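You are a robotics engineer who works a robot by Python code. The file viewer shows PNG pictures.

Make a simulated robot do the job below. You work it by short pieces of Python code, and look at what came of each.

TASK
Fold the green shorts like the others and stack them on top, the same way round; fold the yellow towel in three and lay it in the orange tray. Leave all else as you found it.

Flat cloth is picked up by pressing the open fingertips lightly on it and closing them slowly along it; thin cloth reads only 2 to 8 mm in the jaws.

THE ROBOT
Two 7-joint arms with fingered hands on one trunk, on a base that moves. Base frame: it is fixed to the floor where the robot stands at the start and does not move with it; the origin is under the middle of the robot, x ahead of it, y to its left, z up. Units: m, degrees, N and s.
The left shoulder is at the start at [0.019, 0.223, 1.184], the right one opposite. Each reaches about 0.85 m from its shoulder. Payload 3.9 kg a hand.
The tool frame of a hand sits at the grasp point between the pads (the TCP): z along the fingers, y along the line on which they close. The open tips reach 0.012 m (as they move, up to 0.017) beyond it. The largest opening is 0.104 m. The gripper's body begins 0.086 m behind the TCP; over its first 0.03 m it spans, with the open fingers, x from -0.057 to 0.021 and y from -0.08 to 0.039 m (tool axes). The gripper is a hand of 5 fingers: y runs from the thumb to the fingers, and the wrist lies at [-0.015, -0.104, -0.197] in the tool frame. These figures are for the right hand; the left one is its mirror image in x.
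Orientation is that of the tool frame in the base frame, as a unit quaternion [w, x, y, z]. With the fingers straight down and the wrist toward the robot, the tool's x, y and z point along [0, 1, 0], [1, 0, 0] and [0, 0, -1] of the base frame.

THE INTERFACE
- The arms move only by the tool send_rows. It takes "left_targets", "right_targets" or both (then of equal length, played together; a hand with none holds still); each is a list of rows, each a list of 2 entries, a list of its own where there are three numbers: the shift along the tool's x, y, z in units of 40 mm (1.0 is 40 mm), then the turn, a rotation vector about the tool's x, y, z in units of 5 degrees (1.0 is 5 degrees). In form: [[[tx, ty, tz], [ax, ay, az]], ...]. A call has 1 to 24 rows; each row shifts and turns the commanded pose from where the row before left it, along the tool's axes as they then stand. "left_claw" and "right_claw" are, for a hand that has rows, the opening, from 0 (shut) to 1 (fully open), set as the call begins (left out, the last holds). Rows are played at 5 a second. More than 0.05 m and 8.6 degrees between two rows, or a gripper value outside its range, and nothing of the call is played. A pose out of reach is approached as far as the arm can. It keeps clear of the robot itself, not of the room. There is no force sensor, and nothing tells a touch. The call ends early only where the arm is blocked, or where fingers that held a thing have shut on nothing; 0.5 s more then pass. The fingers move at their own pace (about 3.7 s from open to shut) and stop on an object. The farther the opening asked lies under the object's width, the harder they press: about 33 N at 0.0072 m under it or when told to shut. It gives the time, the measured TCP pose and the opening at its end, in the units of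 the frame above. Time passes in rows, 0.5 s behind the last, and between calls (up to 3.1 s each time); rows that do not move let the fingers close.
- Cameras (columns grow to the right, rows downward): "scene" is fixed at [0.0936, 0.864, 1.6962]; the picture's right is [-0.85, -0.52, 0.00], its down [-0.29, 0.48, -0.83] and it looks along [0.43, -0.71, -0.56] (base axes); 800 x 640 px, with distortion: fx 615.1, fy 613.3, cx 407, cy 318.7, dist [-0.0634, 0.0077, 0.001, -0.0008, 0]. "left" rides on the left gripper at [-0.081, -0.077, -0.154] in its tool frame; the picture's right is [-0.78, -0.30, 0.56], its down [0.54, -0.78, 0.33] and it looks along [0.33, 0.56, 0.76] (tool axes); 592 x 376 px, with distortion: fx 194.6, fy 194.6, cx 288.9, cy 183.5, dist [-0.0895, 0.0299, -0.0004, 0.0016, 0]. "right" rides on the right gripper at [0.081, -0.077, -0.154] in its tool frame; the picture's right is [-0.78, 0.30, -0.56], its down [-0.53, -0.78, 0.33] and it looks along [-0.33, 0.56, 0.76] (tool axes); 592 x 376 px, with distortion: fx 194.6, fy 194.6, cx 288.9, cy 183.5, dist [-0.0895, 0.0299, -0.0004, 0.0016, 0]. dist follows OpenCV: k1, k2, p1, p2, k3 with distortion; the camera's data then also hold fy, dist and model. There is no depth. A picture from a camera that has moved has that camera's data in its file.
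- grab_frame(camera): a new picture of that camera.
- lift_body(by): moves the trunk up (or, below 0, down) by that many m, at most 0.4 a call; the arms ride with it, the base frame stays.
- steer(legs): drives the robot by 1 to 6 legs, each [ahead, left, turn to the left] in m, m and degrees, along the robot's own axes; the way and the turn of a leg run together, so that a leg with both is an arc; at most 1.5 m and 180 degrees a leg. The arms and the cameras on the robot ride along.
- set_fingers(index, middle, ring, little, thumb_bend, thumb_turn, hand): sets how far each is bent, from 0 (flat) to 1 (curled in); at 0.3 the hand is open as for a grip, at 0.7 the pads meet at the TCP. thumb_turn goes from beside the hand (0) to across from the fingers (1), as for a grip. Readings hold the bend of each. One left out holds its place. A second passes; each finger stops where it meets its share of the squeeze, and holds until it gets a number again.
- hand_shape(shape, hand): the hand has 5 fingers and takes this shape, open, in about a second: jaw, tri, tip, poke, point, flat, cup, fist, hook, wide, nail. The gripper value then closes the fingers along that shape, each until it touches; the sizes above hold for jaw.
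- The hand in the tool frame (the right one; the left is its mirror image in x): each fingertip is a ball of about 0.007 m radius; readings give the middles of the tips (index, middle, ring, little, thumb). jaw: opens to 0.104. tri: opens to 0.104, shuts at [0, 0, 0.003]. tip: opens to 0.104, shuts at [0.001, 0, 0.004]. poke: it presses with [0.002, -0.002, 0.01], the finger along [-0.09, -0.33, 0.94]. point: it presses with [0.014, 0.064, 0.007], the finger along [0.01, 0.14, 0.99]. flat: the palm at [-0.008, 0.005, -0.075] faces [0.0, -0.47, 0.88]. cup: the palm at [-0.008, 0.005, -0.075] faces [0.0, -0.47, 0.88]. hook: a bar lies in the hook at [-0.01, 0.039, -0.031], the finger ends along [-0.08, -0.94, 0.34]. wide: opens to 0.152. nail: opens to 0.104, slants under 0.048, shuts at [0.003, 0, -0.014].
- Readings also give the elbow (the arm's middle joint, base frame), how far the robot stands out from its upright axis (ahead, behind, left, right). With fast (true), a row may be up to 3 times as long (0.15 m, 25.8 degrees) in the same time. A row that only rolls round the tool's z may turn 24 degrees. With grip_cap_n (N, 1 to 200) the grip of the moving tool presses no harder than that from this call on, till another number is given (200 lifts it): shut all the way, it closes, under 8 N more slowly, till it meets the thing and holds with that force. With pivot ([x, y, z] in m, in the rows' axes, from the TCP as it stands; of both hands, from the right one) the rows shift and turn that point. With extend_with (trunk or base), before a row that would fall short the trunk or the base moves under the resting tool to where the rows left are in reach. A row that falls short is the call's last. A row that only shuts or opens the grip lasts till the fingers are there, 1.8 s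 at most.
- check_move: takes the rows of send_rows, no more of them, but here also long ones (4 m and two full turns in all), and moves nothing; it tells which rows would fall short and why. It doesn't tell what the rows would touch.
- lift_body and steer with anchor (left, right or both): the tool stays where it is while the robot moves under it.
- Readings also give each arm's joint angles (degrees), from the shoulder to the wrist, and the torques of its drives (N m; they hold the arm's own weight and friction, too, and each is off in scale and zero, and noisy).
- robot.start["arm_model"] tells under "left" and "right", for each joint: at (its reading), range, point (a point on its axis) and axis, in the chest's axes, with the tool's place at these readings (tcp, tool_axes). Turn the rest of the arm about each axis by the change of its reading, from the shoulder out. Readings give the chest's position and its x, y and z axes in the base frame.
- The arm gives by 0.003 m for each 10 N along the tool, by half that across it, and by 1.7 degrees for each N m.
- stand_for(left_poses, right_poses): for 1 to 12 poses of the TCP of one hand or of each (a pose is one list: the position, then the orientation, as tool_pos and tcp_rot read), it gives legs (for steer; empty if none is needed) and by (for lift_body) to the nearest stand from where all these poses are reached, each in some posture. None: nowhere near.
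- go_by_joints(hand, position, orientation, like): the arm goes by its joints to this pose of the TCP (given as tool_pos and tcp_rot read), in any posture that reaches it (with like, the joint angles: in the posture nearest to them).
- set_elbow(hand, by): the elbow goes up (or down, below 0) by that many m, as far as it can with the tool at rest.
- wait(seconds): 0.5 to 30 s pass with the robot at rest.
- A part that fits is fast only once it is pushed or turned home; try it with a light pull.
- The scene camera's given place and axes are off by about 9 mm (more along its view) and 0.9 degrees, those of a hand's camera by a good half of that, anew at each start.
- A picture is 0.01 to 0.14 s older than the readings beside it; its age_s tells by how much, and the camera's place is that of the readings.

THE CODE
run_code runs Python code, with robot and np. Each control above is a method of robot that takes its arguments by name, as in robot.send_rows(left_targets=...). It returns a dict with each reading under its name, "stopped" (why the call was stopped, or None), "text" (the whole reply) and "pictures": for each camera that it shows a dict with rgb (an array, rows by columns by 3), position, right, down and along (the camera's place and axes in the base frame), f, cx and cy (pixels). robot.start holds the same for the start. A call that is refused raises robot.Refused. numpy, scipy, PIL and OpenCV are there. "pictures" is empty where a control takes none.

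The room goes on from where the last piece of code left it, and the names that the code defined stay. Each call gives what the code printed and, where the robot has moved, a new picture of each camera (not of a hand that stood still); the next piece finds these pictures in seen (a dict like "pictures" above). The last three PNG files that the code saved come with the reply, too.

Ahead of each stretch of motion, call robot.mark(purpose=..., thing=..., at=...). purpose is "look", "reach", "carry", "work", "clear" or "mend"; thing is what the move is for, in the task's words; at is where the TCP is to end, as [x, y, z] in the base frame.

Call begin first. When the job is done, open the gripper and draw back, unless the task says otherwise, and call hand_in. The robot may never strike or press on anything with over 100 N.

Request:
begin()

```text
The code runs in /workdir/runs/start0.
time_s: 0.0
left_tool_pos: [0.4885, -0.0219, 1.2482]
left_tcp_rot: [0.0, 0.706, 0.708, 0.0]
left_opening: 0.1037
left_shape: jaw
left_bend: [0.3, 0.3, 0.3, 0.3, 0.3, 0.97]
left_fingertips: [[-0.0064, 0.0579, 0.0028], [0.0104, 0.0592, 0.0039], [0.0276, 0.0596, 0.0005], [0.0428, 0.0569, -0.019], [0.0005, -0.0587, 0.0027]]
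left_joint angles: [120.5, 11.5, -79.9, 81.7, 80.6, -97.0, 69.1]
left_joint torques: [14.95, 2.38, 6.28, -1.92, -0.48, 0.24, -0.17]
left_elbow: [0.303, 0.269, 1.343]
right_tool_pos: [0.3533, -0.359, 1.2149]
right_tcp_rot: [0.0, 0.708, 0.706, 0.0]
right_opening: 0.1037
right_shape: jaw
right_bend: [0.3, 0.3, 0.3, 0.3, 0.3, 0.97]
right_fingertips: [[0.0059, 0.0581, 0.0032], [-0.011, 0.0591, 0.0042], [-0.028, 0.0588, 0.0002], [-0.043, 0.0574, -0.0198], [0.0001, -0.0585, 0.0025]]
right_joint angles: [8.9, 106.9, 30.0, 118.7, -77.8, 82.2, -143.6]
right_joint torques: [6.39, 12.8, 5.15, -3.0, -0.34, -0.88, 0.0]
right_elbow: [0.024, -0.534, 1.291]
trunk travel left (down, up): [-0.3, 0.092]
robot x, y, heading: [-0.0014, -0.0004, 0.2]
stands out: [0.56, 0.37, 0.33, 0.61]
chest position: [-0.0202, -0.0022, 1.1852]
chest axes: [[0.9995, 0.0001, -0.0323], [0.0, 1.0, 0.0019], [0.0323, -0.0019, 0.9995]]
at 0 s; pictures: scene, right, left
```

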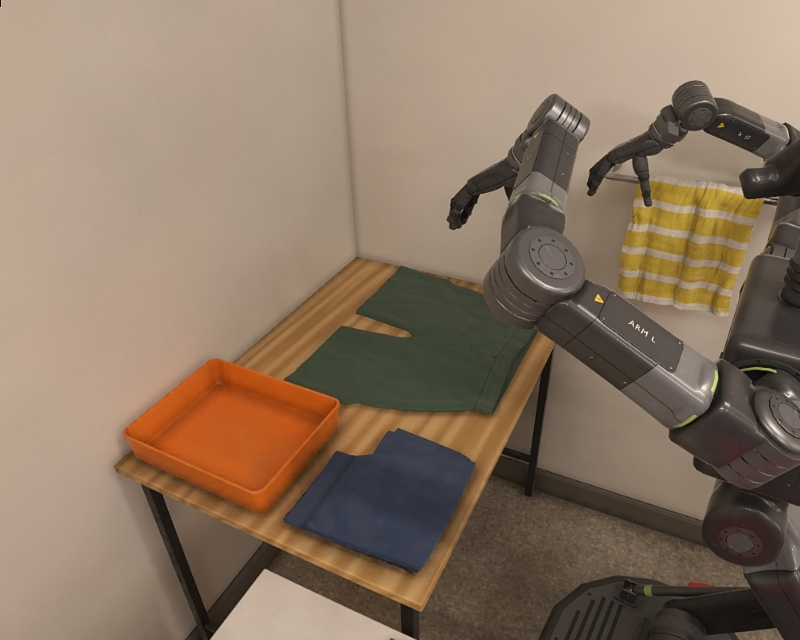

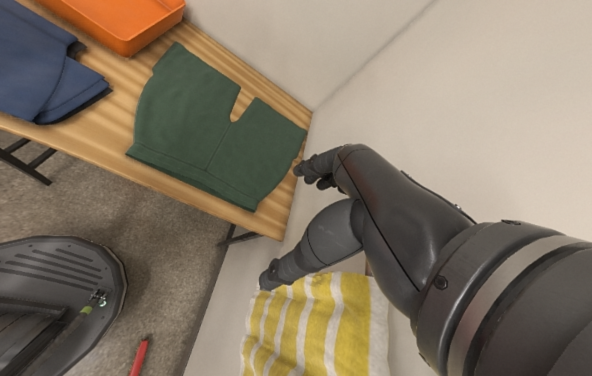

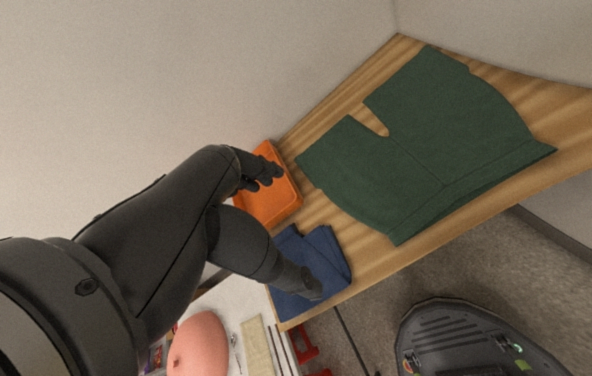

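```python
import numpy as np, cv2
from PIL import Image
S=robot.start
print(S.keys())
for k,v in S['pictures'].items():
    print(k,{a:(b if a!='rgb' else b.shape) for a,b in v.items()})
print(S['arm_model'])
def save(rgb,name,box=None,sc=2):
    im=Image.fromarray(np.asarray(rgb).astype(np.uint8))
    if box: im=im.crop(box)
    im=im.resize((int(im.width*sc),int(im.height*sc)),Image.LANCZOS); im.save(name)
P0=S['pictures']
save(P0['scene']['rgb'],'s0.png',(100,240,560,640),3)
save(P0['right']['rgb'],'r0.png',None,2.5)
save(P0['left']['rgb'],'l0.png',None,2.5)
```

```text
dict_keys(['stopped', 'text', 'time_s', 'left_tool_pos', 'left_tcp_rot', 'left_opening', 'left_shape', 'left_bend', 'left_fingertips', 'left_joint angles', 'left_joint torques', 'left_elbow', 'right_tool_pos', 'right_tcp_rot', 'right_opening', 'right_shape', 'right_bend', 'right_fingertips', 'right_joint angles', 'right_joint torques', 'right_elbow', 'trunk travel left (down, up)', 'robot x, y, heading', 'stands out', 'chest position', 'chest axes', 'pictures', 'arm_model'])
scene {'position': array([0.0936, 0.864 , 1.6962]), 'right': array([-0.8541, -0.5202,  0.    ]), 'down': array([-0.2895,  0.4753, -0.8309]), 'along': array([ 0.4322, -0.7096, -0.5565]), 'f': 615.1, 'cx': 407.0, 'cy': 318.7, 'fy': 613.3, 'dist': array([-0.0634,  0.0077,  0.001 , -0.0008,  0.    ]), 'model': 'radial', 'age_s': 0.048, 'rgb': (640, 800, 3)}
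right {'position': array([ 0.2766, -0.2784,  1.3697]), 'right': array([ 0.2932, -0.7776,  0.5562]), 'down': array([-0.7775, -0.5325, -0.3344]), 'along': array([ 0.5562, -0.3344, -0.7608]), 'f': 194.6, 'cx': 288.9, 'cy': 183.5, 'fy': 194.6, 'dist': array([-0.0895,  0.0299, -0.0004,  0.0016,  0.    ]), 'model': 'radial', 'age_s': 0.026, 'rgb': (376, 592, 3)}
left {'position': array([ 0.4116, -0.1025,  1.4026]), 'right': array([-0.2954, -0.7762, -0.557 ]), 'down': array([-0.7769,  0.5345, -0.3327]), 'along': array([ 0.5559,  0.3345, -0.761 ]), 'f': 194.6, 'cx': 288.9, 'cy': 183.5, 'fy': 194.6, 'dist': array([-0.0895,  0.0299, -0.0004,  0.0016,  0.    ]), 'model': 'radial', 'age_s': 0.018, 'rgb': (376, 592, 3)}
{'left': {'at': [120.46, 11.49, -79.93, 81.72, 80.64, -96.98, 69.05], 'range': [[-66.0, 170.0], [-23.0, 147.0], [-147.0, 147.0], [2.0, 144.0], [-164.0, 164.0], [-115.0, 115.0], [-172.0, 172.0]], 'point': [[0.0395, 0.1558, 0.0003], [0.0395, 0.2253, 0.0002], [0.1225, 0.2449, 0.049], [0.3177, 0.2715, 0.168], [0.3537, 0.1887, 0.2081], [0.395, -0.0016, 0.2741], [0.4295, -0.0017, 0.2313]], 'axis': [[-0.0001, -1.0, 0.0019], [-0.5073, 0.0016, 0.8618], [-0.8445, -0.2001, -0.4967], [0.5295, -0.173, -0.8305], [-0.2011, 0.9255, -0.3209], [-0.727, -0.3606, -0.5843], [-0.6272, 0.0025, 0.7789]], 'slides': [False, False, False, False, False, False, False], 'tcp': [0.5058, -0.0173, 0.0804], 'tool_axes': [[-0.001, 1.0, -0.004], [0.9995, 0.0011, 0.0322], [0.0322, -0.004, -0.9995]]}, 'right': {'at': [8.88, 106.91, 30.03, 118.74, -77.75, 82.17, -143.57], 'range': [[-66.0, 170.0], [-23.0, 147.0], [-147.0, 147.0], [2.0, 144.0], [-164.0, 164.0], [-115.0, 115.0], [-172.0, 172.0]], 'point': [[0.0394, -0.1513, 0.0009], [0.0394, -0.2208, 0.001], [0.035, -0.3148, 0.0294], [0.0403, -0.5312, 0.1079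], [0.1154, -0.4896, 0.1568], [0.2607, -0.3686, 0.2376], [0.2953, -0.3688, 0.1948]], 'axis': [[-0.0001, -1.0, 0.0019], [-0.988, -0.0002, -0.1547], [-0.0451, -0.9562, 0.2891], [-0.6225, 0.2532, 0.7405], [0.7067, 0.5884, 0.3929], [-0.4606, 0.8042, -0.3757], [0.6283, -0.0036, -0.778]], 'slides': [False, False, False, False, False, False, False], 'tcp': [0.3718, -0.3544, 0.0439], 'tool_axes': [[0.0018, 1.0, -0.0032], [0.9994, -0.0017, 0.0336], [0.0336, -0.0032, -0.9994]]}}
at 0 s; pictures: s0.png, r0.png, l0.png
```

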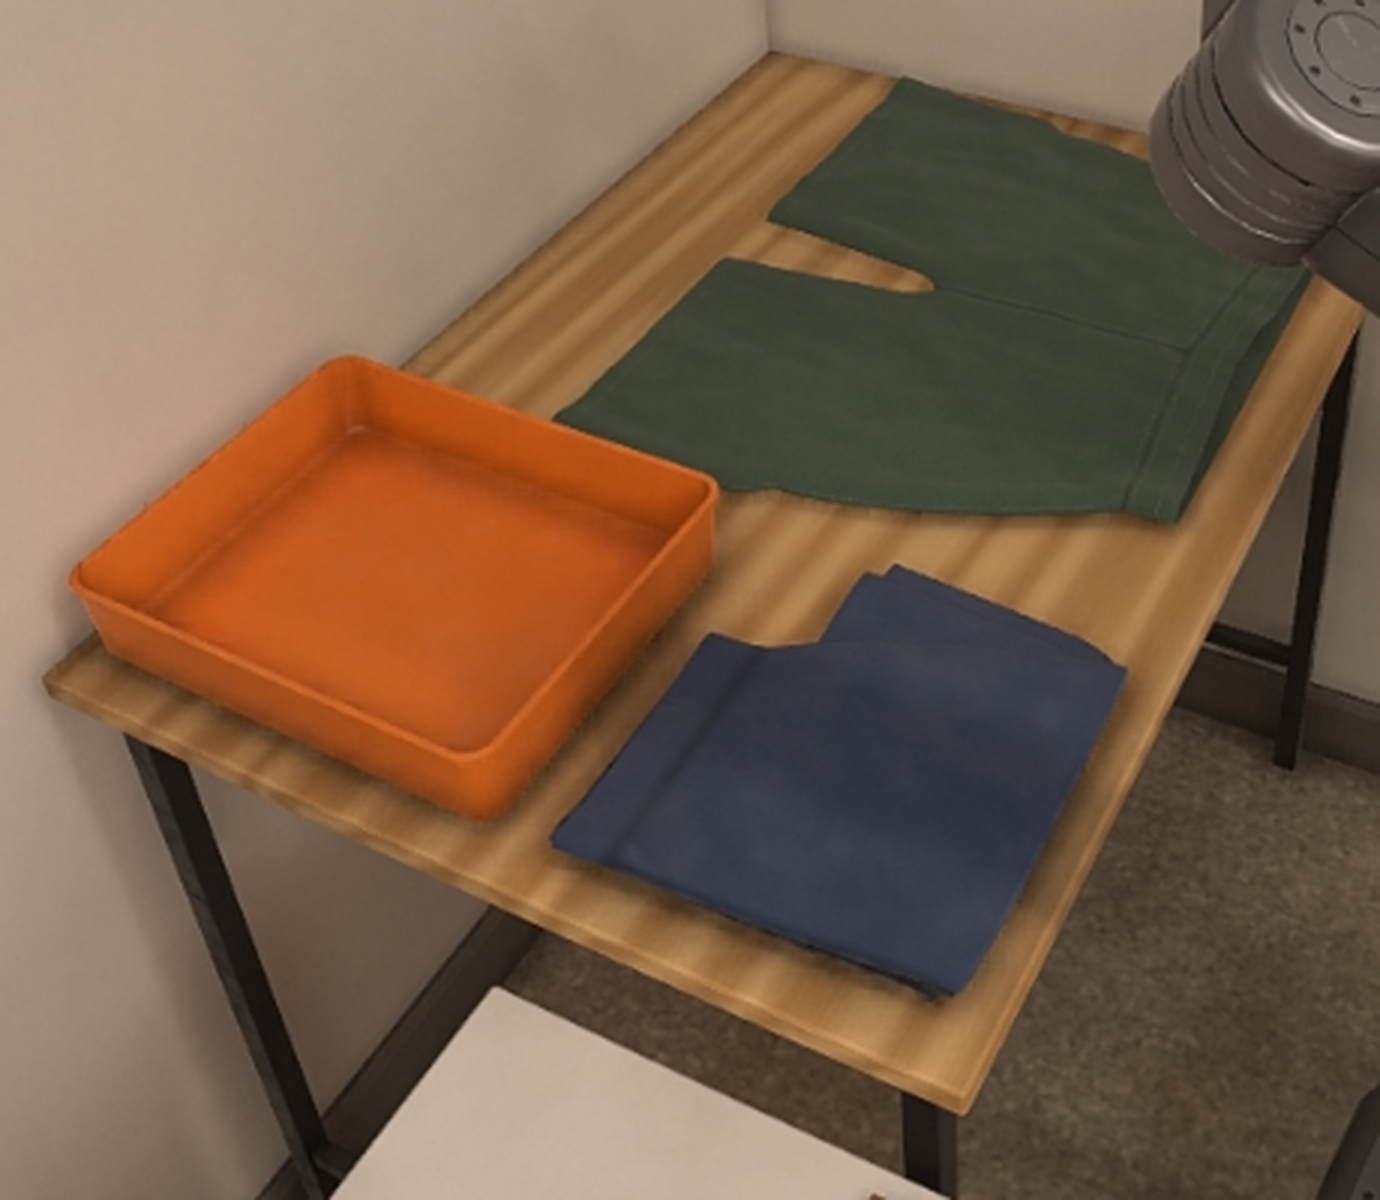

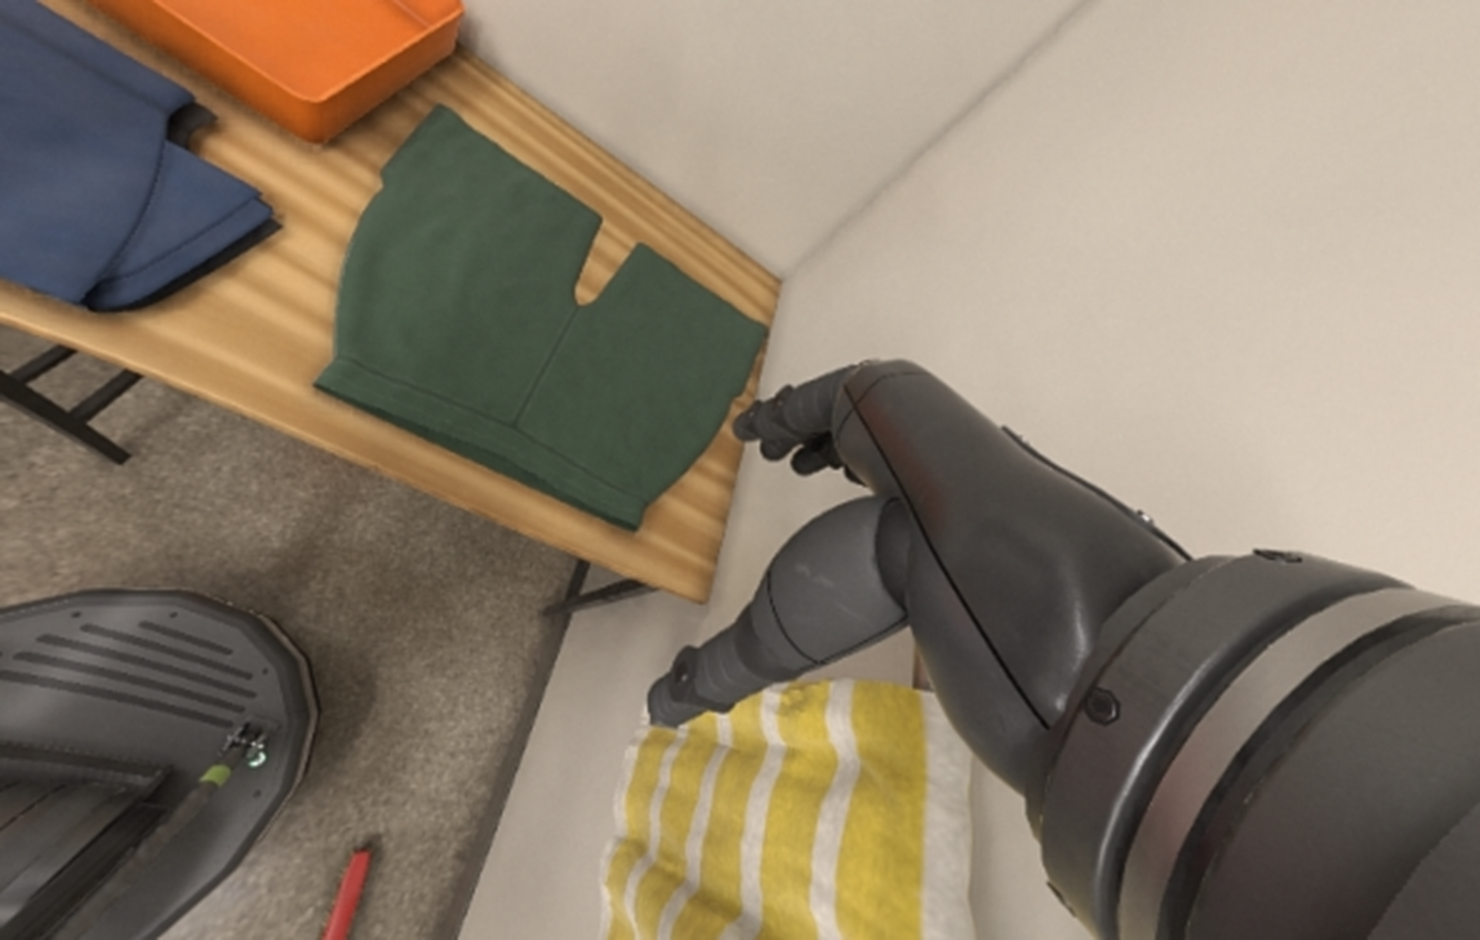

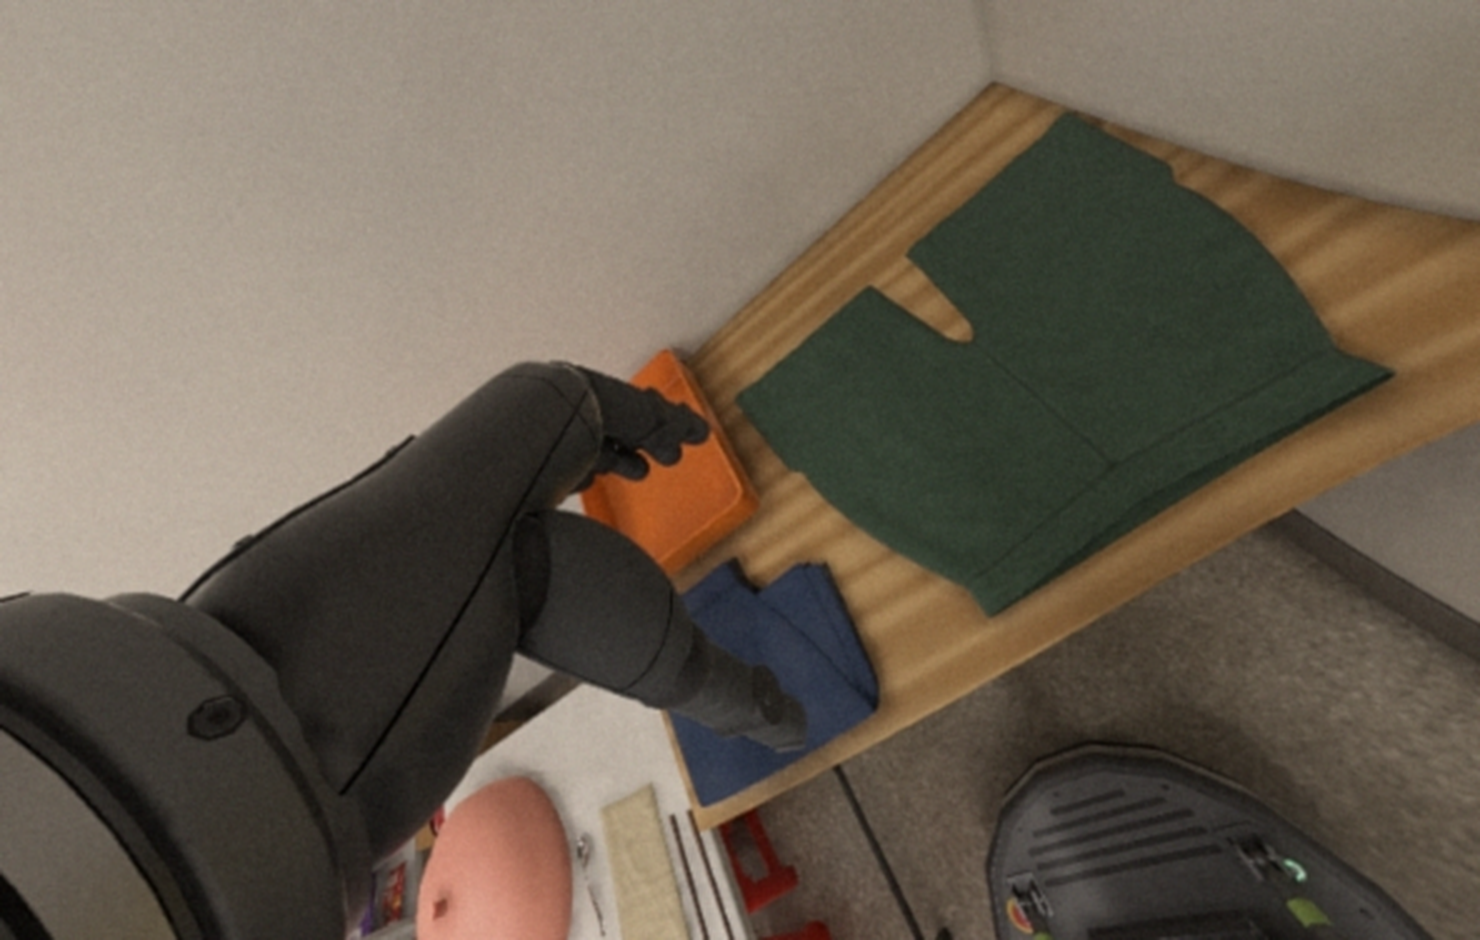

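```python
from scipy.spatial.transform import Rotation as Rot
from scipy.optimize import least_squares
def KD(c): return np.array([[c['f'],0,c['cx']],[0,c.get('fy',c['f']),c['cy']],[0,0,1.]]),np.array(c['dist'],float)
def camR(c):
    M=np.array([c['right'],c['down'],c['along']],float)
    u,s,vt=np.linalg.svd(M); return u@vt
def ray(c,uv):
    K,D=KD(c)
    p=cv2.undistortPointsIter(np.array([[uv]],float),K,D,None,None,(3,100,1e-9))[0,0]
    d=camR(c).T@np.array([p[0],p[1],1.]); return np.array(c['position'],float),d/np.linalg.norm(d)
def proj(c,X):
    K,D=KD(c); X=np.atleast_2d(np.array(X,float))
    q=(X-c['position'])@camR(c).T
    x=q[:,0]/q[:,2];y=q[:,1]/q[:,2];r2=x*x+y*y
    k1,k2,p1,p2,k3=D; f=1+k1*r2+k2*r2**2+k3*r2**3
    xd=x*f+2*p1*x*y+p2*(r2+2*x*x); yd=y*f+p1*(r2+2*y*y)+2*p2*x*y
    return np.stack([K[0,0]*xd+K[0,2],K[1,1]*yd+K[1,2]],1)
def onz(c,uv,z):
    o,d=ray(c,uv); return o+d*(z-o[2])/d[2]
def tri(obs):
    A=np.zeros((3,3));b=np.zeros(3);R=[]
    for c,uv in obs:
        o,d=ray(c,uv);M=np.eye(3)-np.outer(d,d);A+=M;b+=M@o;R.append((o,M))
    X=np.linalg.solve(A,b); return X,[round(float(np.linalg.norm(M@(X-o))),4) for o,M in R]
def s_(p): return ((p[0]+.5)/3-.5+100,(p[1]+.5)/3-.5+240)
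def h_(p): return ((p[0]+.5)/2.5-.5,(p[1]+.5)/2.5-.5)
pts={'farcorner':((770,52),(781,282),(996,82)),
'Rhem_out':((903,78),(768,326),(1070,113)),
'Rhem_in':((768,218),(639,243),(906,255)),
'Lhem_in':((727,258),(603,218),(871,286)),
'Lhem_out':((553,417),(440,104),(737,398)),
'crotch':((935,287),(582,304),(969,340)),
'waistL':((1180,521),(315,385),(990,616)),
'waistR':(None,(637,530),(1394,374)),
'seam':((1187,350),(516,426),(1112,466)),
'nearL':((965,1100),None,(700,828)),
'blue_a':((708,633),(192,96),(734,560)),
'blue_b':((893,565),(272,210),(826,564)),
'blue_c':((1127,669),(85,303),(877,708)),
'blue_d':((955,992),None,(703,803)),
'bandL':((1126,508),(335,355),(968,588)),
}
np.set_printoptions(precision=4,suppress=True)
for k,(a,b,c) in pts.items():
    o=[]
    if a:o.append((P0['scene'],s_(a)))
    if b:o.append((P0['right'],h_(b)))
    if c:o.append((P0['left'],h_(c)))
    print(k,*tri(o))
```

```text
farcorner [ 1.1196 -0.4999  0.8143] [0.023, 0.007, 0.0161]
Rhem_out [ 0.9613 -0.5014  0.8279] [0.0237, 0.0104, 0.0135]
Rhem_in [ 0.9431 -0.2408  0.8106] [0.0226, 0.0077, 0.0156]
Lhem_in [ 0.9393 -0.1747  0.8073] [0.0222, 0.0081, 0.0143]
Lhem_out [0.9061 0.0867 0.8203] [0.017, 0.0043, 0.0131]
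crotch [ 0.7659 -0.2294  0.804 ] [0.0226, 0.0088, 0.0145]
waistL [ 0.467  -0.0684  0.7971] [0.021, 0.0097, 0.0115]
waistR [ 0.5156 -0.446   0.8175] [0.0017, 0.0017]
seam [ 0.5463 -0.255   0.8004] [0.0209, 0.0104, 0.011]
nearL [0.3705 0.3893 0.7822] [0.0132, 0.0132]
blue_a [0.6751 0.2004 0.8109] [0.0145, 0.0079, 0.0091]
blue_b [0.6086 0.0789 0.8069] [0.0157, 0.0108, 0.007]
blue_c [0.4297 0.0886 0.8074] [0.0179, 0.0088, 0.0092]
blue_d [0.3979 0.3523 0.8108] [0.0124, 0.0124]
bandL [ 0.5048 -0.062   0.7983] [0.0198, 0.0109, 0.009]
at 0 s; pictures: none, as the robot has not moved
```

```python
def adj(c,p):
    c=dict(c); R=camR(c)
    c['position']=np.array(c['position'])+R.T@p[:3]
    R2=Rot.from_rotvec(p[3:]).as_matrix()@R
    c['right'],c['down'],c['along']=R2; return c
names=list(pts)
onT={'farcorner':0,'Rhem_out':0.004,'Rhem_in':.004,'Lhem_in':.004,'Lhem_out':.004,'crotch':.004,'waistL':.004,'waistR':.004,'seam':.006,'nearL':0,'bandL':.005}
def res(x):
    cs=[adj(P0[n],x[6*i:6*i+6]) for i,n in enumerate(['scene','right','left'])]
    zt=x[18]; r=[]
    for j,k in enumerate(names):
        X=x[19+3*j:22+3*j]
        for c,p,f in zip(cs,pts[k],(s_,h_,h_)):
            if p: r+=list((proj(c,X)[0]-f(p))/0.8)
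        if k in onT: r.append((X[2]-zt-onT[k])/0.002)
    r+=list(x[0:3]/np.array([.006,.006,.012]))+list(x[3:6]/np.radians(.6))
    for i in (6,12): r+=list(x[i:i+3]/.004)+list(x[i+3:i+6]/np.radians(.35))
    return np.array(r)
x0=np.r_[np.zeros(18),0.8,np.concatenate([tri([(P0[n],f(p)) for n,p,f in zip(['scene','right','left'],pts[k],(s_,h_,h_)) if p])[0] for k in names])]
sol=least_squares(res,x0,loss='soft_l1')
x=sol.x;print(sol.cost)
for i in range(3):print(x[6*i:6*i+3],np.degrees(x[6*i+3:6*i+6]))
print('zt',x[18])
J=sol.jac; C=np.linalg.inv(J.T@J); print('sd zt',np.sqrt(C[18,18]))
for j,k in enumerate(names):print(k,x[19+3*j:22+3*j])
print(np.round(res(x),1))
CA={'scene':x[0:6],'right':x[6:12],'left':x[12:18]}
save(P0['scene']['rgb'],'s1.png',(580,140,800,340),6)
save(P0['scene']['rgb'],'s2.png',(270,410,490,590),6)
save(P0['right']['rgb'],'r1.png',(0,0,160,150),8)
```

```text
25.488679250492044
[-0.001   0.0017  0.0037] [-0.5267  1.0549  0.0297]
[-0.0014  0.0001 -0.0023] [ 0.1554  0.0714 -0.1381]
[ 0.0011 -0.0024  0.    ] [ 0.5619  0.1814 -0.1394]
zt 0.7951220810905207
sd zt 0.007904575346386914
farcorner [ 1.1603 -0.5117  0.7943]
Rhem_out [ 1.0017 -0.5196  0.8001]
Rhem_in [ 0.9658 -0.24    0.7988]
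Lhem_in [ 0.9592 -0.1715  0.7983]
Lhem_out [0.9232 0.0933 0.8104]
crotch [ 0.7802 -0.2266  0.7984]
waistL [ 0.4744 -0.0652  0.7996]
waistR [ 0.5184 -0.4532  0.7997]
seam [ 0.5559 -0.2513  0.8011]
nearL [0.3761 0.3922 0.7933]
blue_a [0.6828 0.2092 0.8132]
blue_b [0.6174 0.087  0.8088]
blue_c [0.4361 0.0915 0.8113]
blue_d [0.4049 0.355  0.8186]
bandL [ 0.5125 -0.0583  0.8001]
[ 0.5 -0.7  0.2 -0.3 -0.4  0.3 -0.4 -0.4  0.6 -0.   1.6 -0.1 -0.3  0.5
 -0.3 -0.4 -0.4 -0.4  1.1  0.3 -0.1 -0.1 -0.9 -0.4 -0.2  0.2  0.3 -0.4
 -0.4  1.9  0.6  0.1  1.5 -0.   5.6 -0.2 -0.5 -0.8 -0.8  1.1  0.  -0.4
 -0.6  0.2 -0.2 -0.1  1.1 -0.   0.2  1.6  0.9 -0.3  0.4  0.3  0.2  0.4
 -0.6 -0.8  0.5 -0.9 -0.  -0.2 -0.4 -0.4  1.2 -0.9  0.5  0.4  0.8 -0.3
 -2.8  0.4  0.5  0.2  0.1  0.3 -3.9 -0.6  0.1  0.1 -0.1  0.   0.1 -0.5
 -0.1 -0.   0.1  0.1  0.2 -0.1 -0.3  0.5 -0.5 -0.7  0.  -0.2  0.3  0.3
 -0.9  1.8  0.  -0.3  0.  -0.6  0.4  0.2 -0.4  0.3 -0.6  0.   1.6  0.5
 -0.4]
at 0 s; pictures: s1.png, s2.png, r1.png
```

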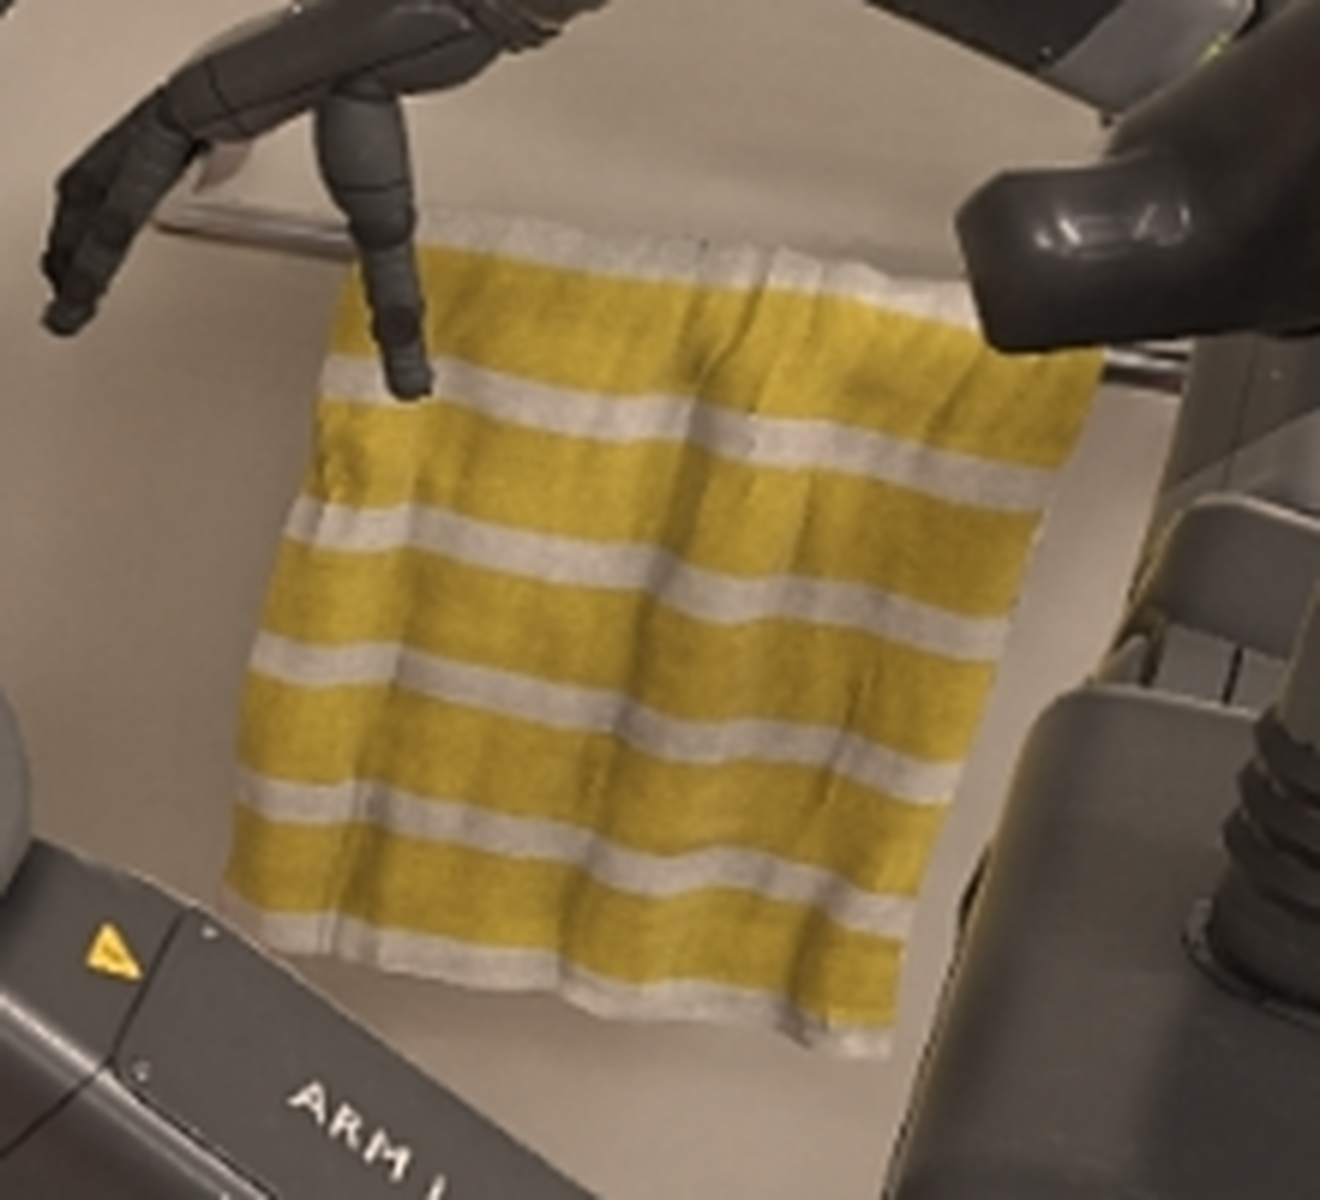

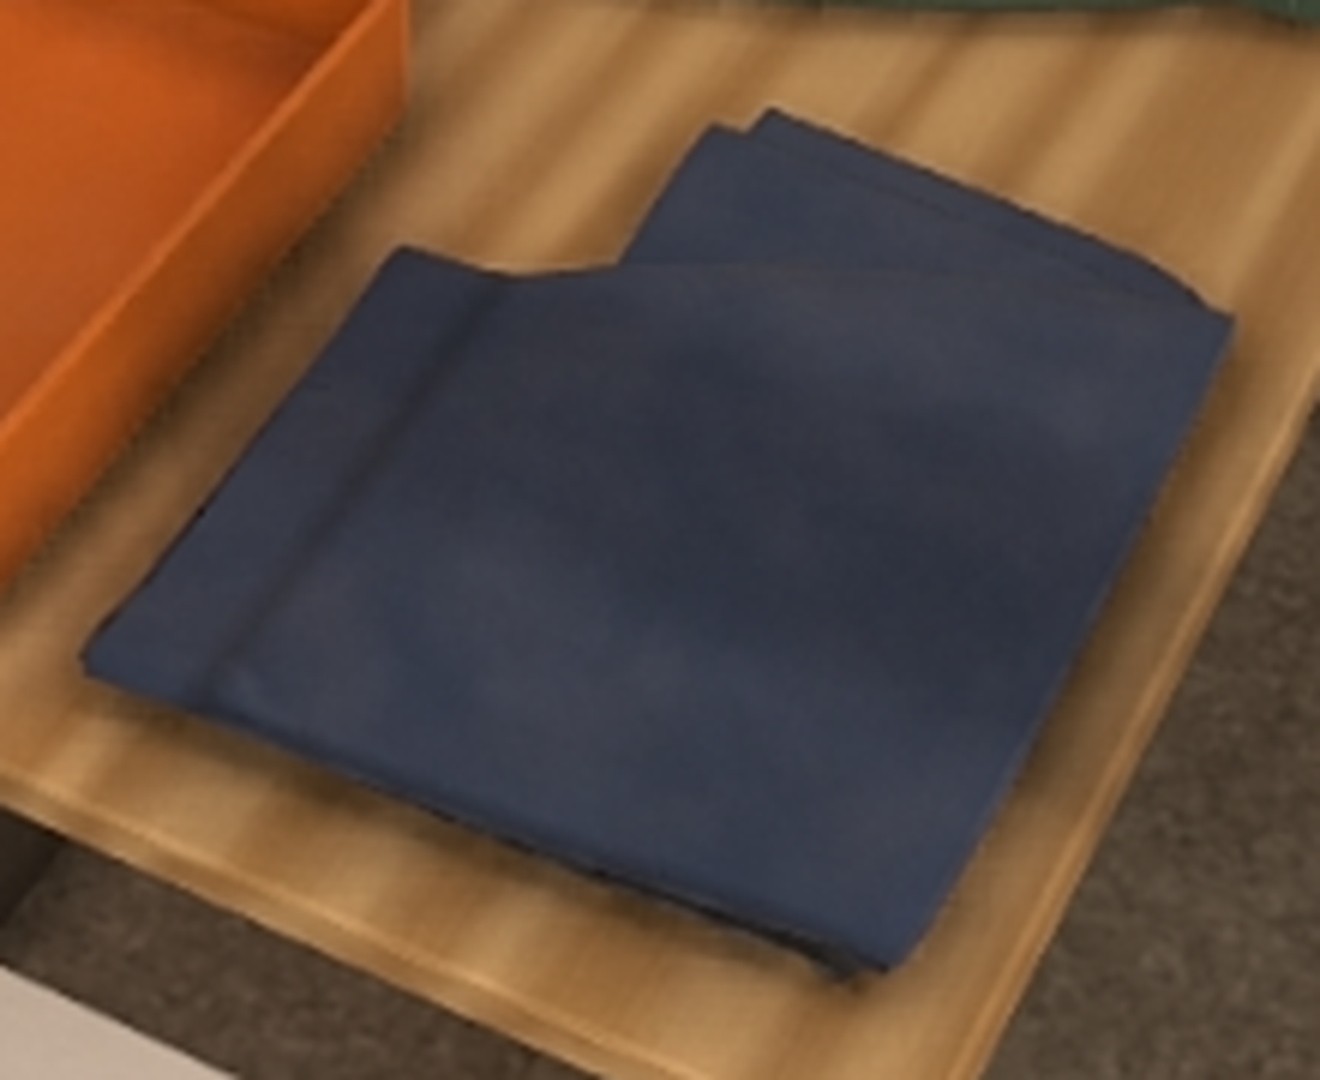

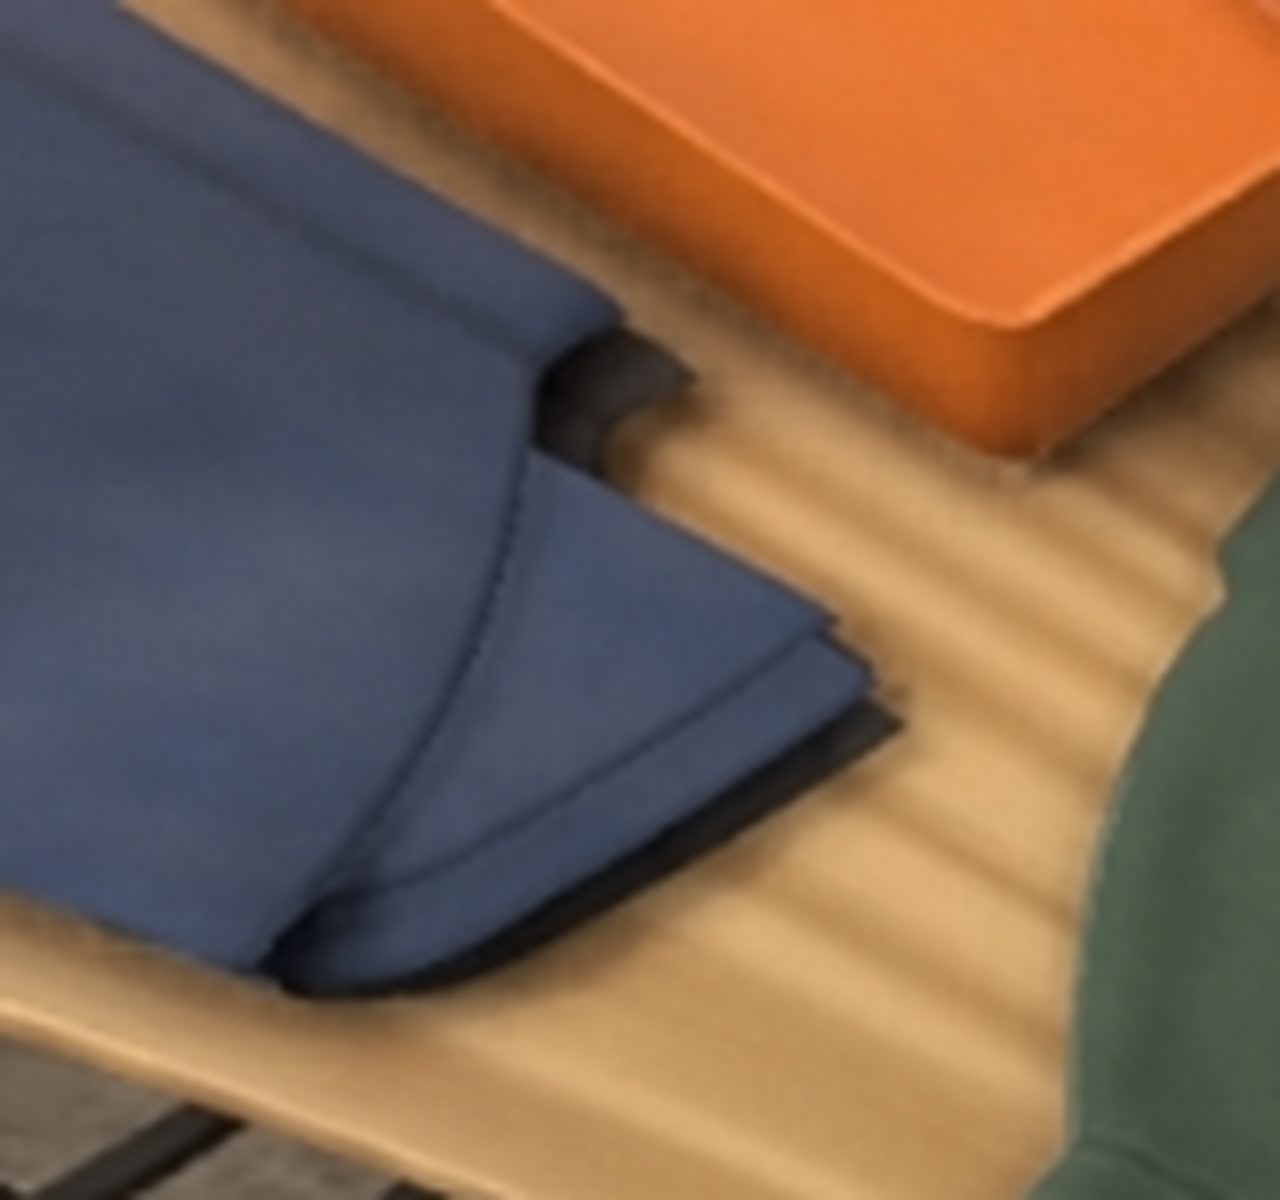

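```python
def cam(P,n): return adj(P[n],CA[n])
def ortho(c,z,name=None,xr=(0.25,1.25),yr=(-0.7,0.55),ppm=1000,grid=0.1):
    xs=np.arange(xr[1],xr[0],-1/ppm); ys=np.arange(yr[1],yr[0],-1/ppm)
    Y,X=np.meshgrid(ys,xs); W=np.stack([X.ravel(),Y.ravel(),np.full(X.size,z)],1)
    uv=proj(c,W); q=(W-c['position'])@camR(c).T
    bad=(q[:,2]<0.02)|(np.hypot(q[:,0],q[:,1])/np.maximum(q[:,2],1e-6)>2.3); uv[bad]=-10
    im=cv2.remap(np.asarray(c['rgb']).astype(np.uint8),uv[:,0].reshape(X.shape).astype(np.float32),uv[:,1].reshape(X.shape).astype(np.float32),cv2.INTER_CUBIC)
    im=np.ascontiguousarray(im)
    if grid:
        ov=im.copy()
        for gx in np.arange(np.ceil(xr[0]/grid)*grid,xr[1],grid):
            r=int(round((xr[1]-gx)*ppm)); cv2.line(ov,(0,r),(im.shape[1],r),(255,255,255),1); cv2.putText(im,'%.2f'%gx,(2,r-2),0,0.5,(0,255,255),1);cv2.putText(ov,'%.2f'%gx,(2,r-2),0,0.5,(0,255,255),1)
        for gy in np.arange(np.ceil(yr[0]/grid)*grid,yr[1],grid):
            r=int(round((yr[1]-gy)*ppm)); cv2.line(ov,(r,0),(r,im.shape[0]),(255,255,255),1); cv2.putText(im,'%.2f'%gy,(r+2,14),0,0.5,(0,255,255),1);cv2.putText(ov,'%.2f'%gy,(r+2,14),0,0.5,(0,255,255),1)
        im=cv2.addWeighted(im,0.7,ov,0.3,0)
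    if name: Image.fromarray(im).save(name)
    return im
ortho(cam(P0,'scene'),0.798,'o1.png');ortho(cam(P0,'right'),0.798,'o2.png');ortho(cam(P0,'left'),0.798,'o3.png');
```

```text
at 0 s; pictures: o1.png, o2.png, o3.png
```

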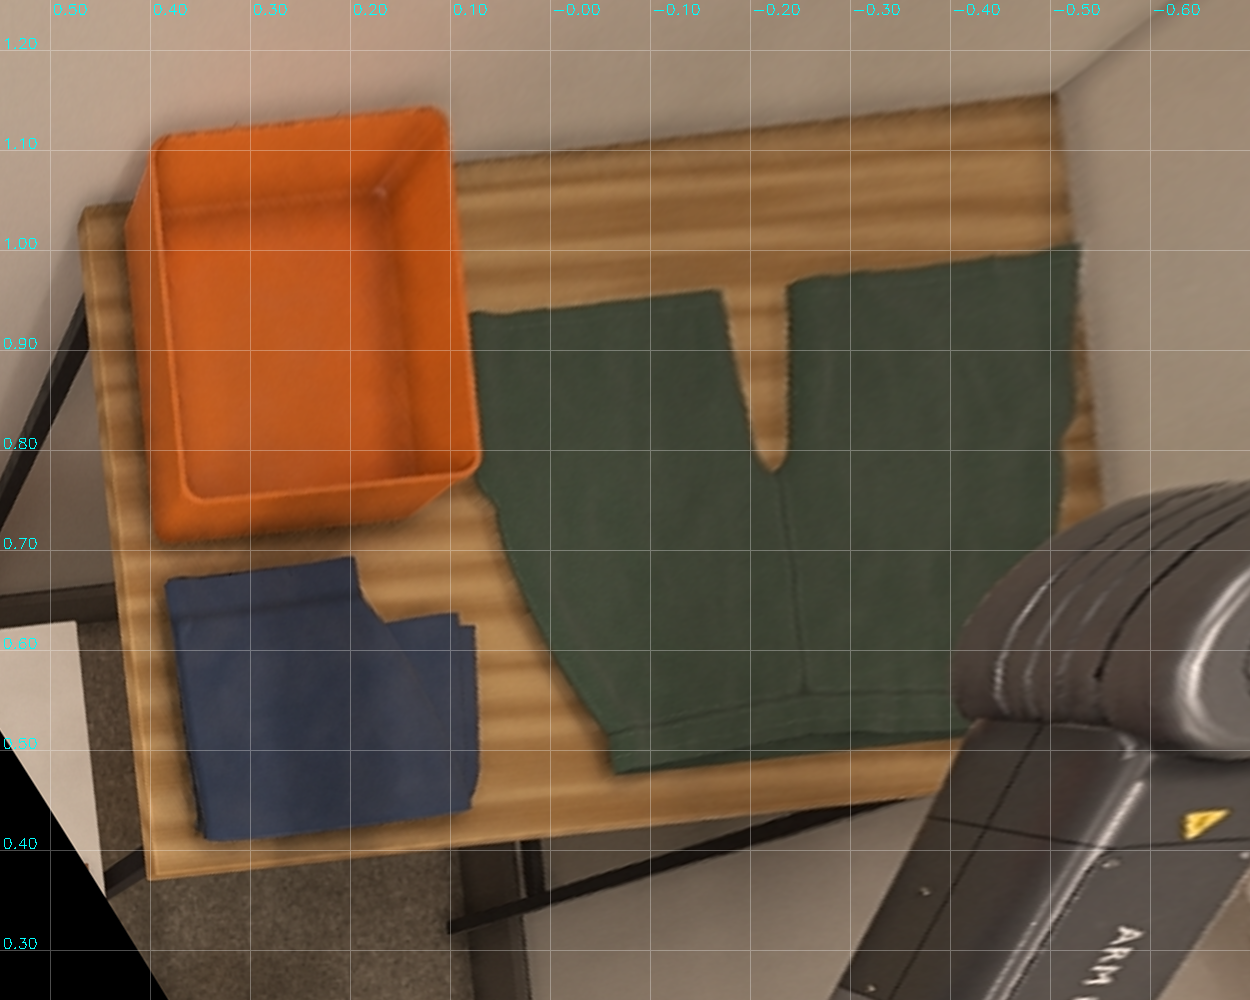

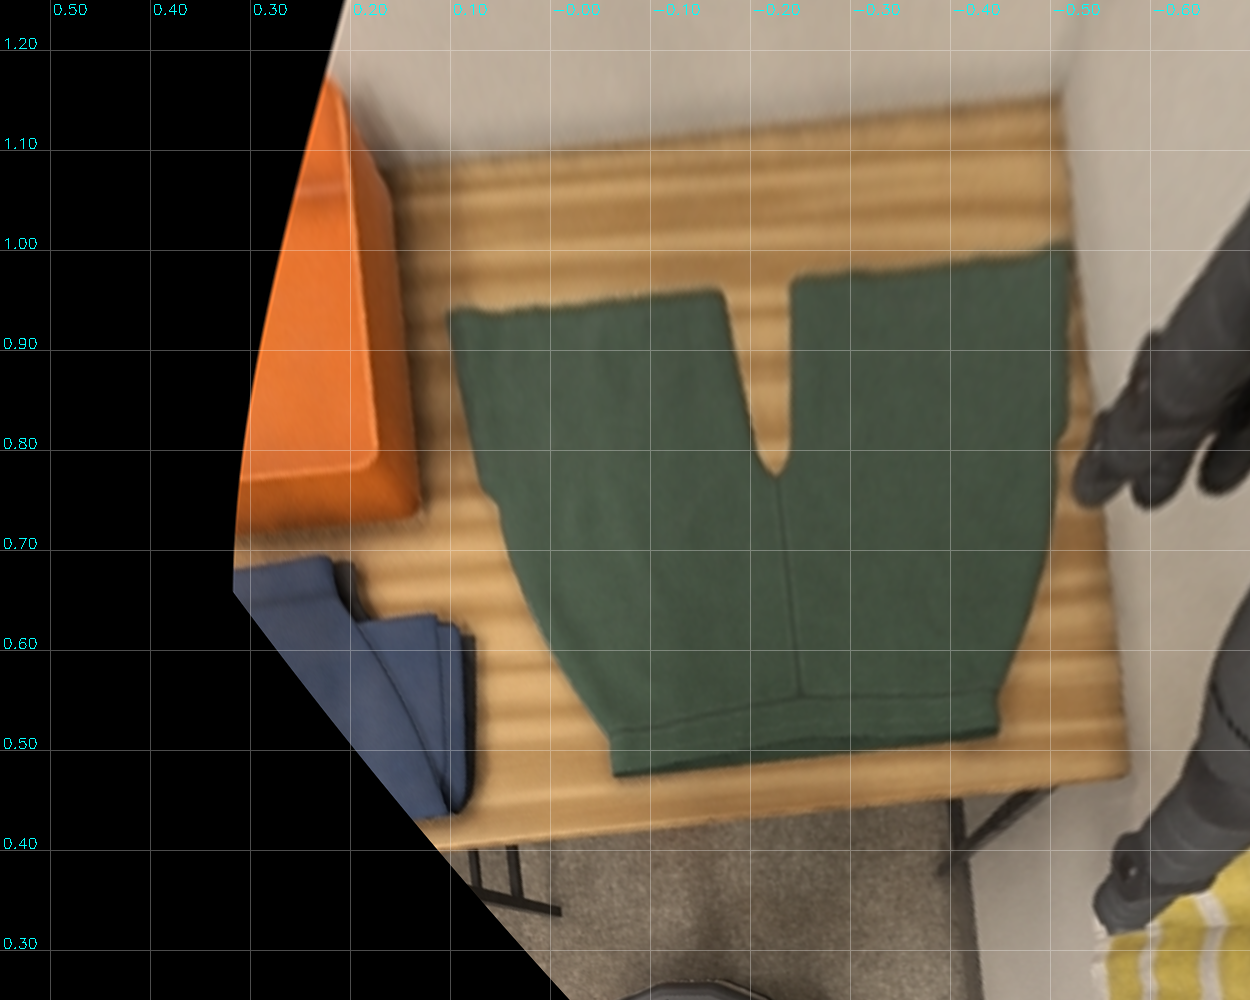

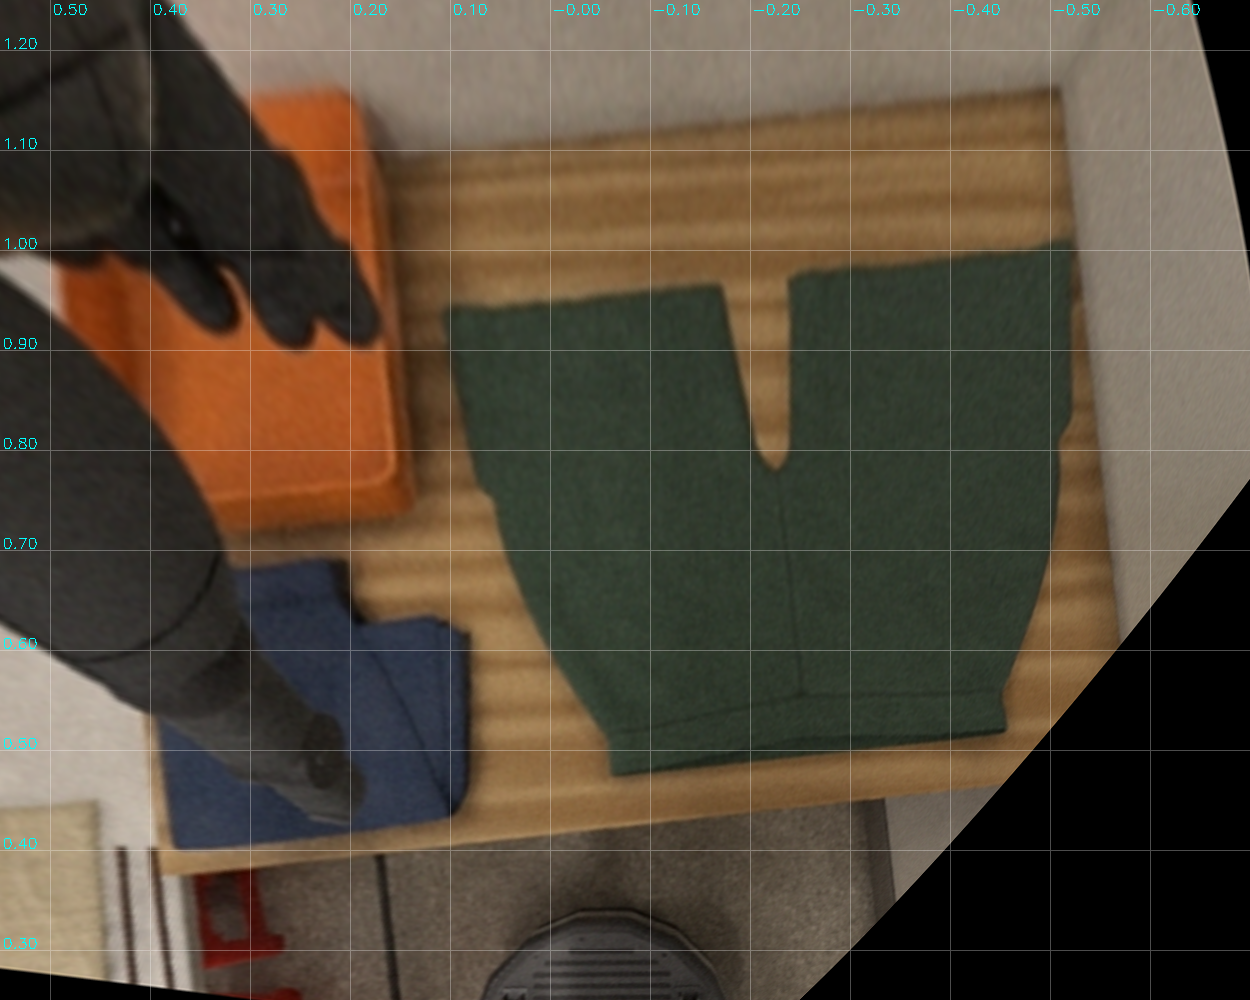

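```python
TH=np.radians(6.3); U=np.array([np.cos(TH),np.sin(TH),0]); V=np.array([-np.sin(TH),np.cos(TH),0]); Z=np.array([0,0,1.])
def uv(X): X=np.array(X); return np.array([X@U,X@V,X[2]])
def W(u,v,z): return u*U+v*V+z*Z
def onv(c,p,v):
    o,d=ray(c,p); return o+d*(v-o@V)/(d@V)
cs,cr,cl=cam(P0,'scene'),cam(P0,'right'),cam(P0,'left')
def t_(p): return ((p[0]+.5)/6-.5+580,(p[1]+.5)/6-.5+140)
for nm,a,b in [('white2 top',(328,352),(832,680)),('white2 bot',(320,397),(828,684)),('white3',(295,515),(770,690)),('bottom',(225,900),(640,727))]:
    X,e=tri([(cs,t_(a)),(cr,h_(b))]); print(nm,uv(X),e)
for v in (-0.55,-0.58):
    print(v)
    for nm,a in [('railend',(160,222)),('top l',(370,215)),('top r',(1105,345)),('rail r',(1180,378)),('bot l',(225,905)),('bot r',(885,1058))]:
        print(' ',nm,uv(onv(cs,t_(a),v)))
print('body')
def ony(c,p,y):
    o,d=ray(c,p); return o+d*(y-o[1])/d[1]
for nm,p,y in [('joint',(739,540),0.09),('jointfront',(703,525),0.07),('chest low',(695,467),0.1),('chest top',(757,257),-0.1),('link',(752,600),0.08)]:
    print(nm,ony(cs,p,y))
for k in names: print(k,uv(x[19+3*names.index(k):22+3*names.index(k)]))
save(P0['scene']['rgb'],'s1.png',(480,60,800,640),2.2)
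def Rdown(yaw=0,pitch=0,roll=0):
    # yaw about base z (deg); pitch: fingers tip forward (deg); roll about the forward axis
    R0=np.array([[0,1,0],[1,0,0],[0,0,-1.]]).T
    return Rot.from_euler('z',yaw,degrees=True).as_matrix()@Rot.from_euler('x',roll,degrees=True).as_matrix()@Rot.from_euler('y',-pitch,degrees=True).as_matrix()@R0
def quat(R): q=Rot.from_matrix(R).as_quat(); return [q[3],q[0],q[1],q[2]]
def Rq(q): return Rot.from_quat([q[1],q[2],q[3],q[0]]).as_matrix()
def pose(p,R): return [float(a) for a in list(p)+list(quat(R))]
r=robot.stand_for(left_poses=[pose([0.92,0.085,0.805],Rdown(0))],right_poses=[pose([0.49,-0.075,0.805],Rdown(6))]);print(r)
r=robot.stand_for(left_poses=[pose([0.92,0.085,0.805],Rdown(0)),pose([0.96,-0.31,0.82],Rdown(-20,20))],right_poses=[pose([0.49,-0.075,0.805],Rdown(6)),pose([0.51,-0.24,0.82],Rdown(6))]);print(r)
```

```text
white2 top [ 0.2908 -0.4959  1.1791] [0.0056, 0.0056]
white2 bot [ 0.293  -0.519   1.1527] [0.0049, 0.0049]
white3 [ 0.2904 -0.5142  1.1065] [0.0078, 0.0078]
bottom [ 0.2699 -0.5049  0.946 ] [0.0249, 0.0249]
-0.55
  railend [ 0.3701 -0.55    1.2001]
  top l [ 0.2951 -0.55    1.2151]
  top r [ 0.042  -0.55    1.2097]
  rail r [ 0.0157 -0.55    1.2023]
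  bot l [ 0.2979 -0.55    0.9163]
  bot r [ 0.0404 -0.55    0.912 ]
-0.58
  railend [ 0.374  -0.58    1.1895]
  top l [ 0.2974 -0.58    1.2048]
  top r [ 0.0388 -0.58    1.1994]
  rail r [ 0.0119 -0.58    1.1918]
  bot l [ 0.3003 -0.58    0.8996]
  bot r [ 0.0371 -0.58    0.8952]
body
joint [-0.0211  0.09    0.8855]
jointfront [0.0325 0.07   0.8658]
chest low [0.0745 0.1    1.0064]
chest top [ 0.0842 -0.1     1.2689]
link [-0.0784  0.08    0.7534]
farcorner [ 1.0972 -0.6359  0.7943]
Rhem_out [ 0.9386 -0.6264  0.8001]
Rhem_in [ 0.9336 -0.3445  0.7988]
Lhem_in [ 0.9346 -0.2757  0.7983]
Lhem_out [ 0.9279 -0.0085  0.8104]
crotch [ 0.7506 -0.3108  0.7984]
waistL [ 0.4643 -0.1168  0.7996]
waistR [ 0.4655 -0.5073  0.7997]
seam [ 0.525  -0.3108  0.8011]
nearL [0.4169 0.3486 0.7933]
blue_a [0.7017 0.133  0.8132]
blue_b [0.6232 0.0187 0.8088]
blue_c [0.4435 0.0431 0.8113]
blue_d [0.4414 0.3084 0.8186]
bandL [ 0.503  -0.1141  0.8001]
{'stopped': None, 'text': 'legs: [[0.225, -0.075, 0.0], [0.0, 0.0, -15.0]]\nby: -0.1', 'legs': [[0.225, -0.075, 0.0], [0.0, 0.0, -15.0]], 'by': -0.1, 'pictures': {}}
{'stopped': None, 'text': 'legs: [[0.225, 0.0, 0.0], [0.0, 0.0, -60.0]]\nby: -0.1', 'legs': [[0.225, 0.0, 0.0], [0.0, 0.0, -60.0]], 'by': -0.1, 'pictures': {}}
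at 0 s; pictures: scene, s1.png
```

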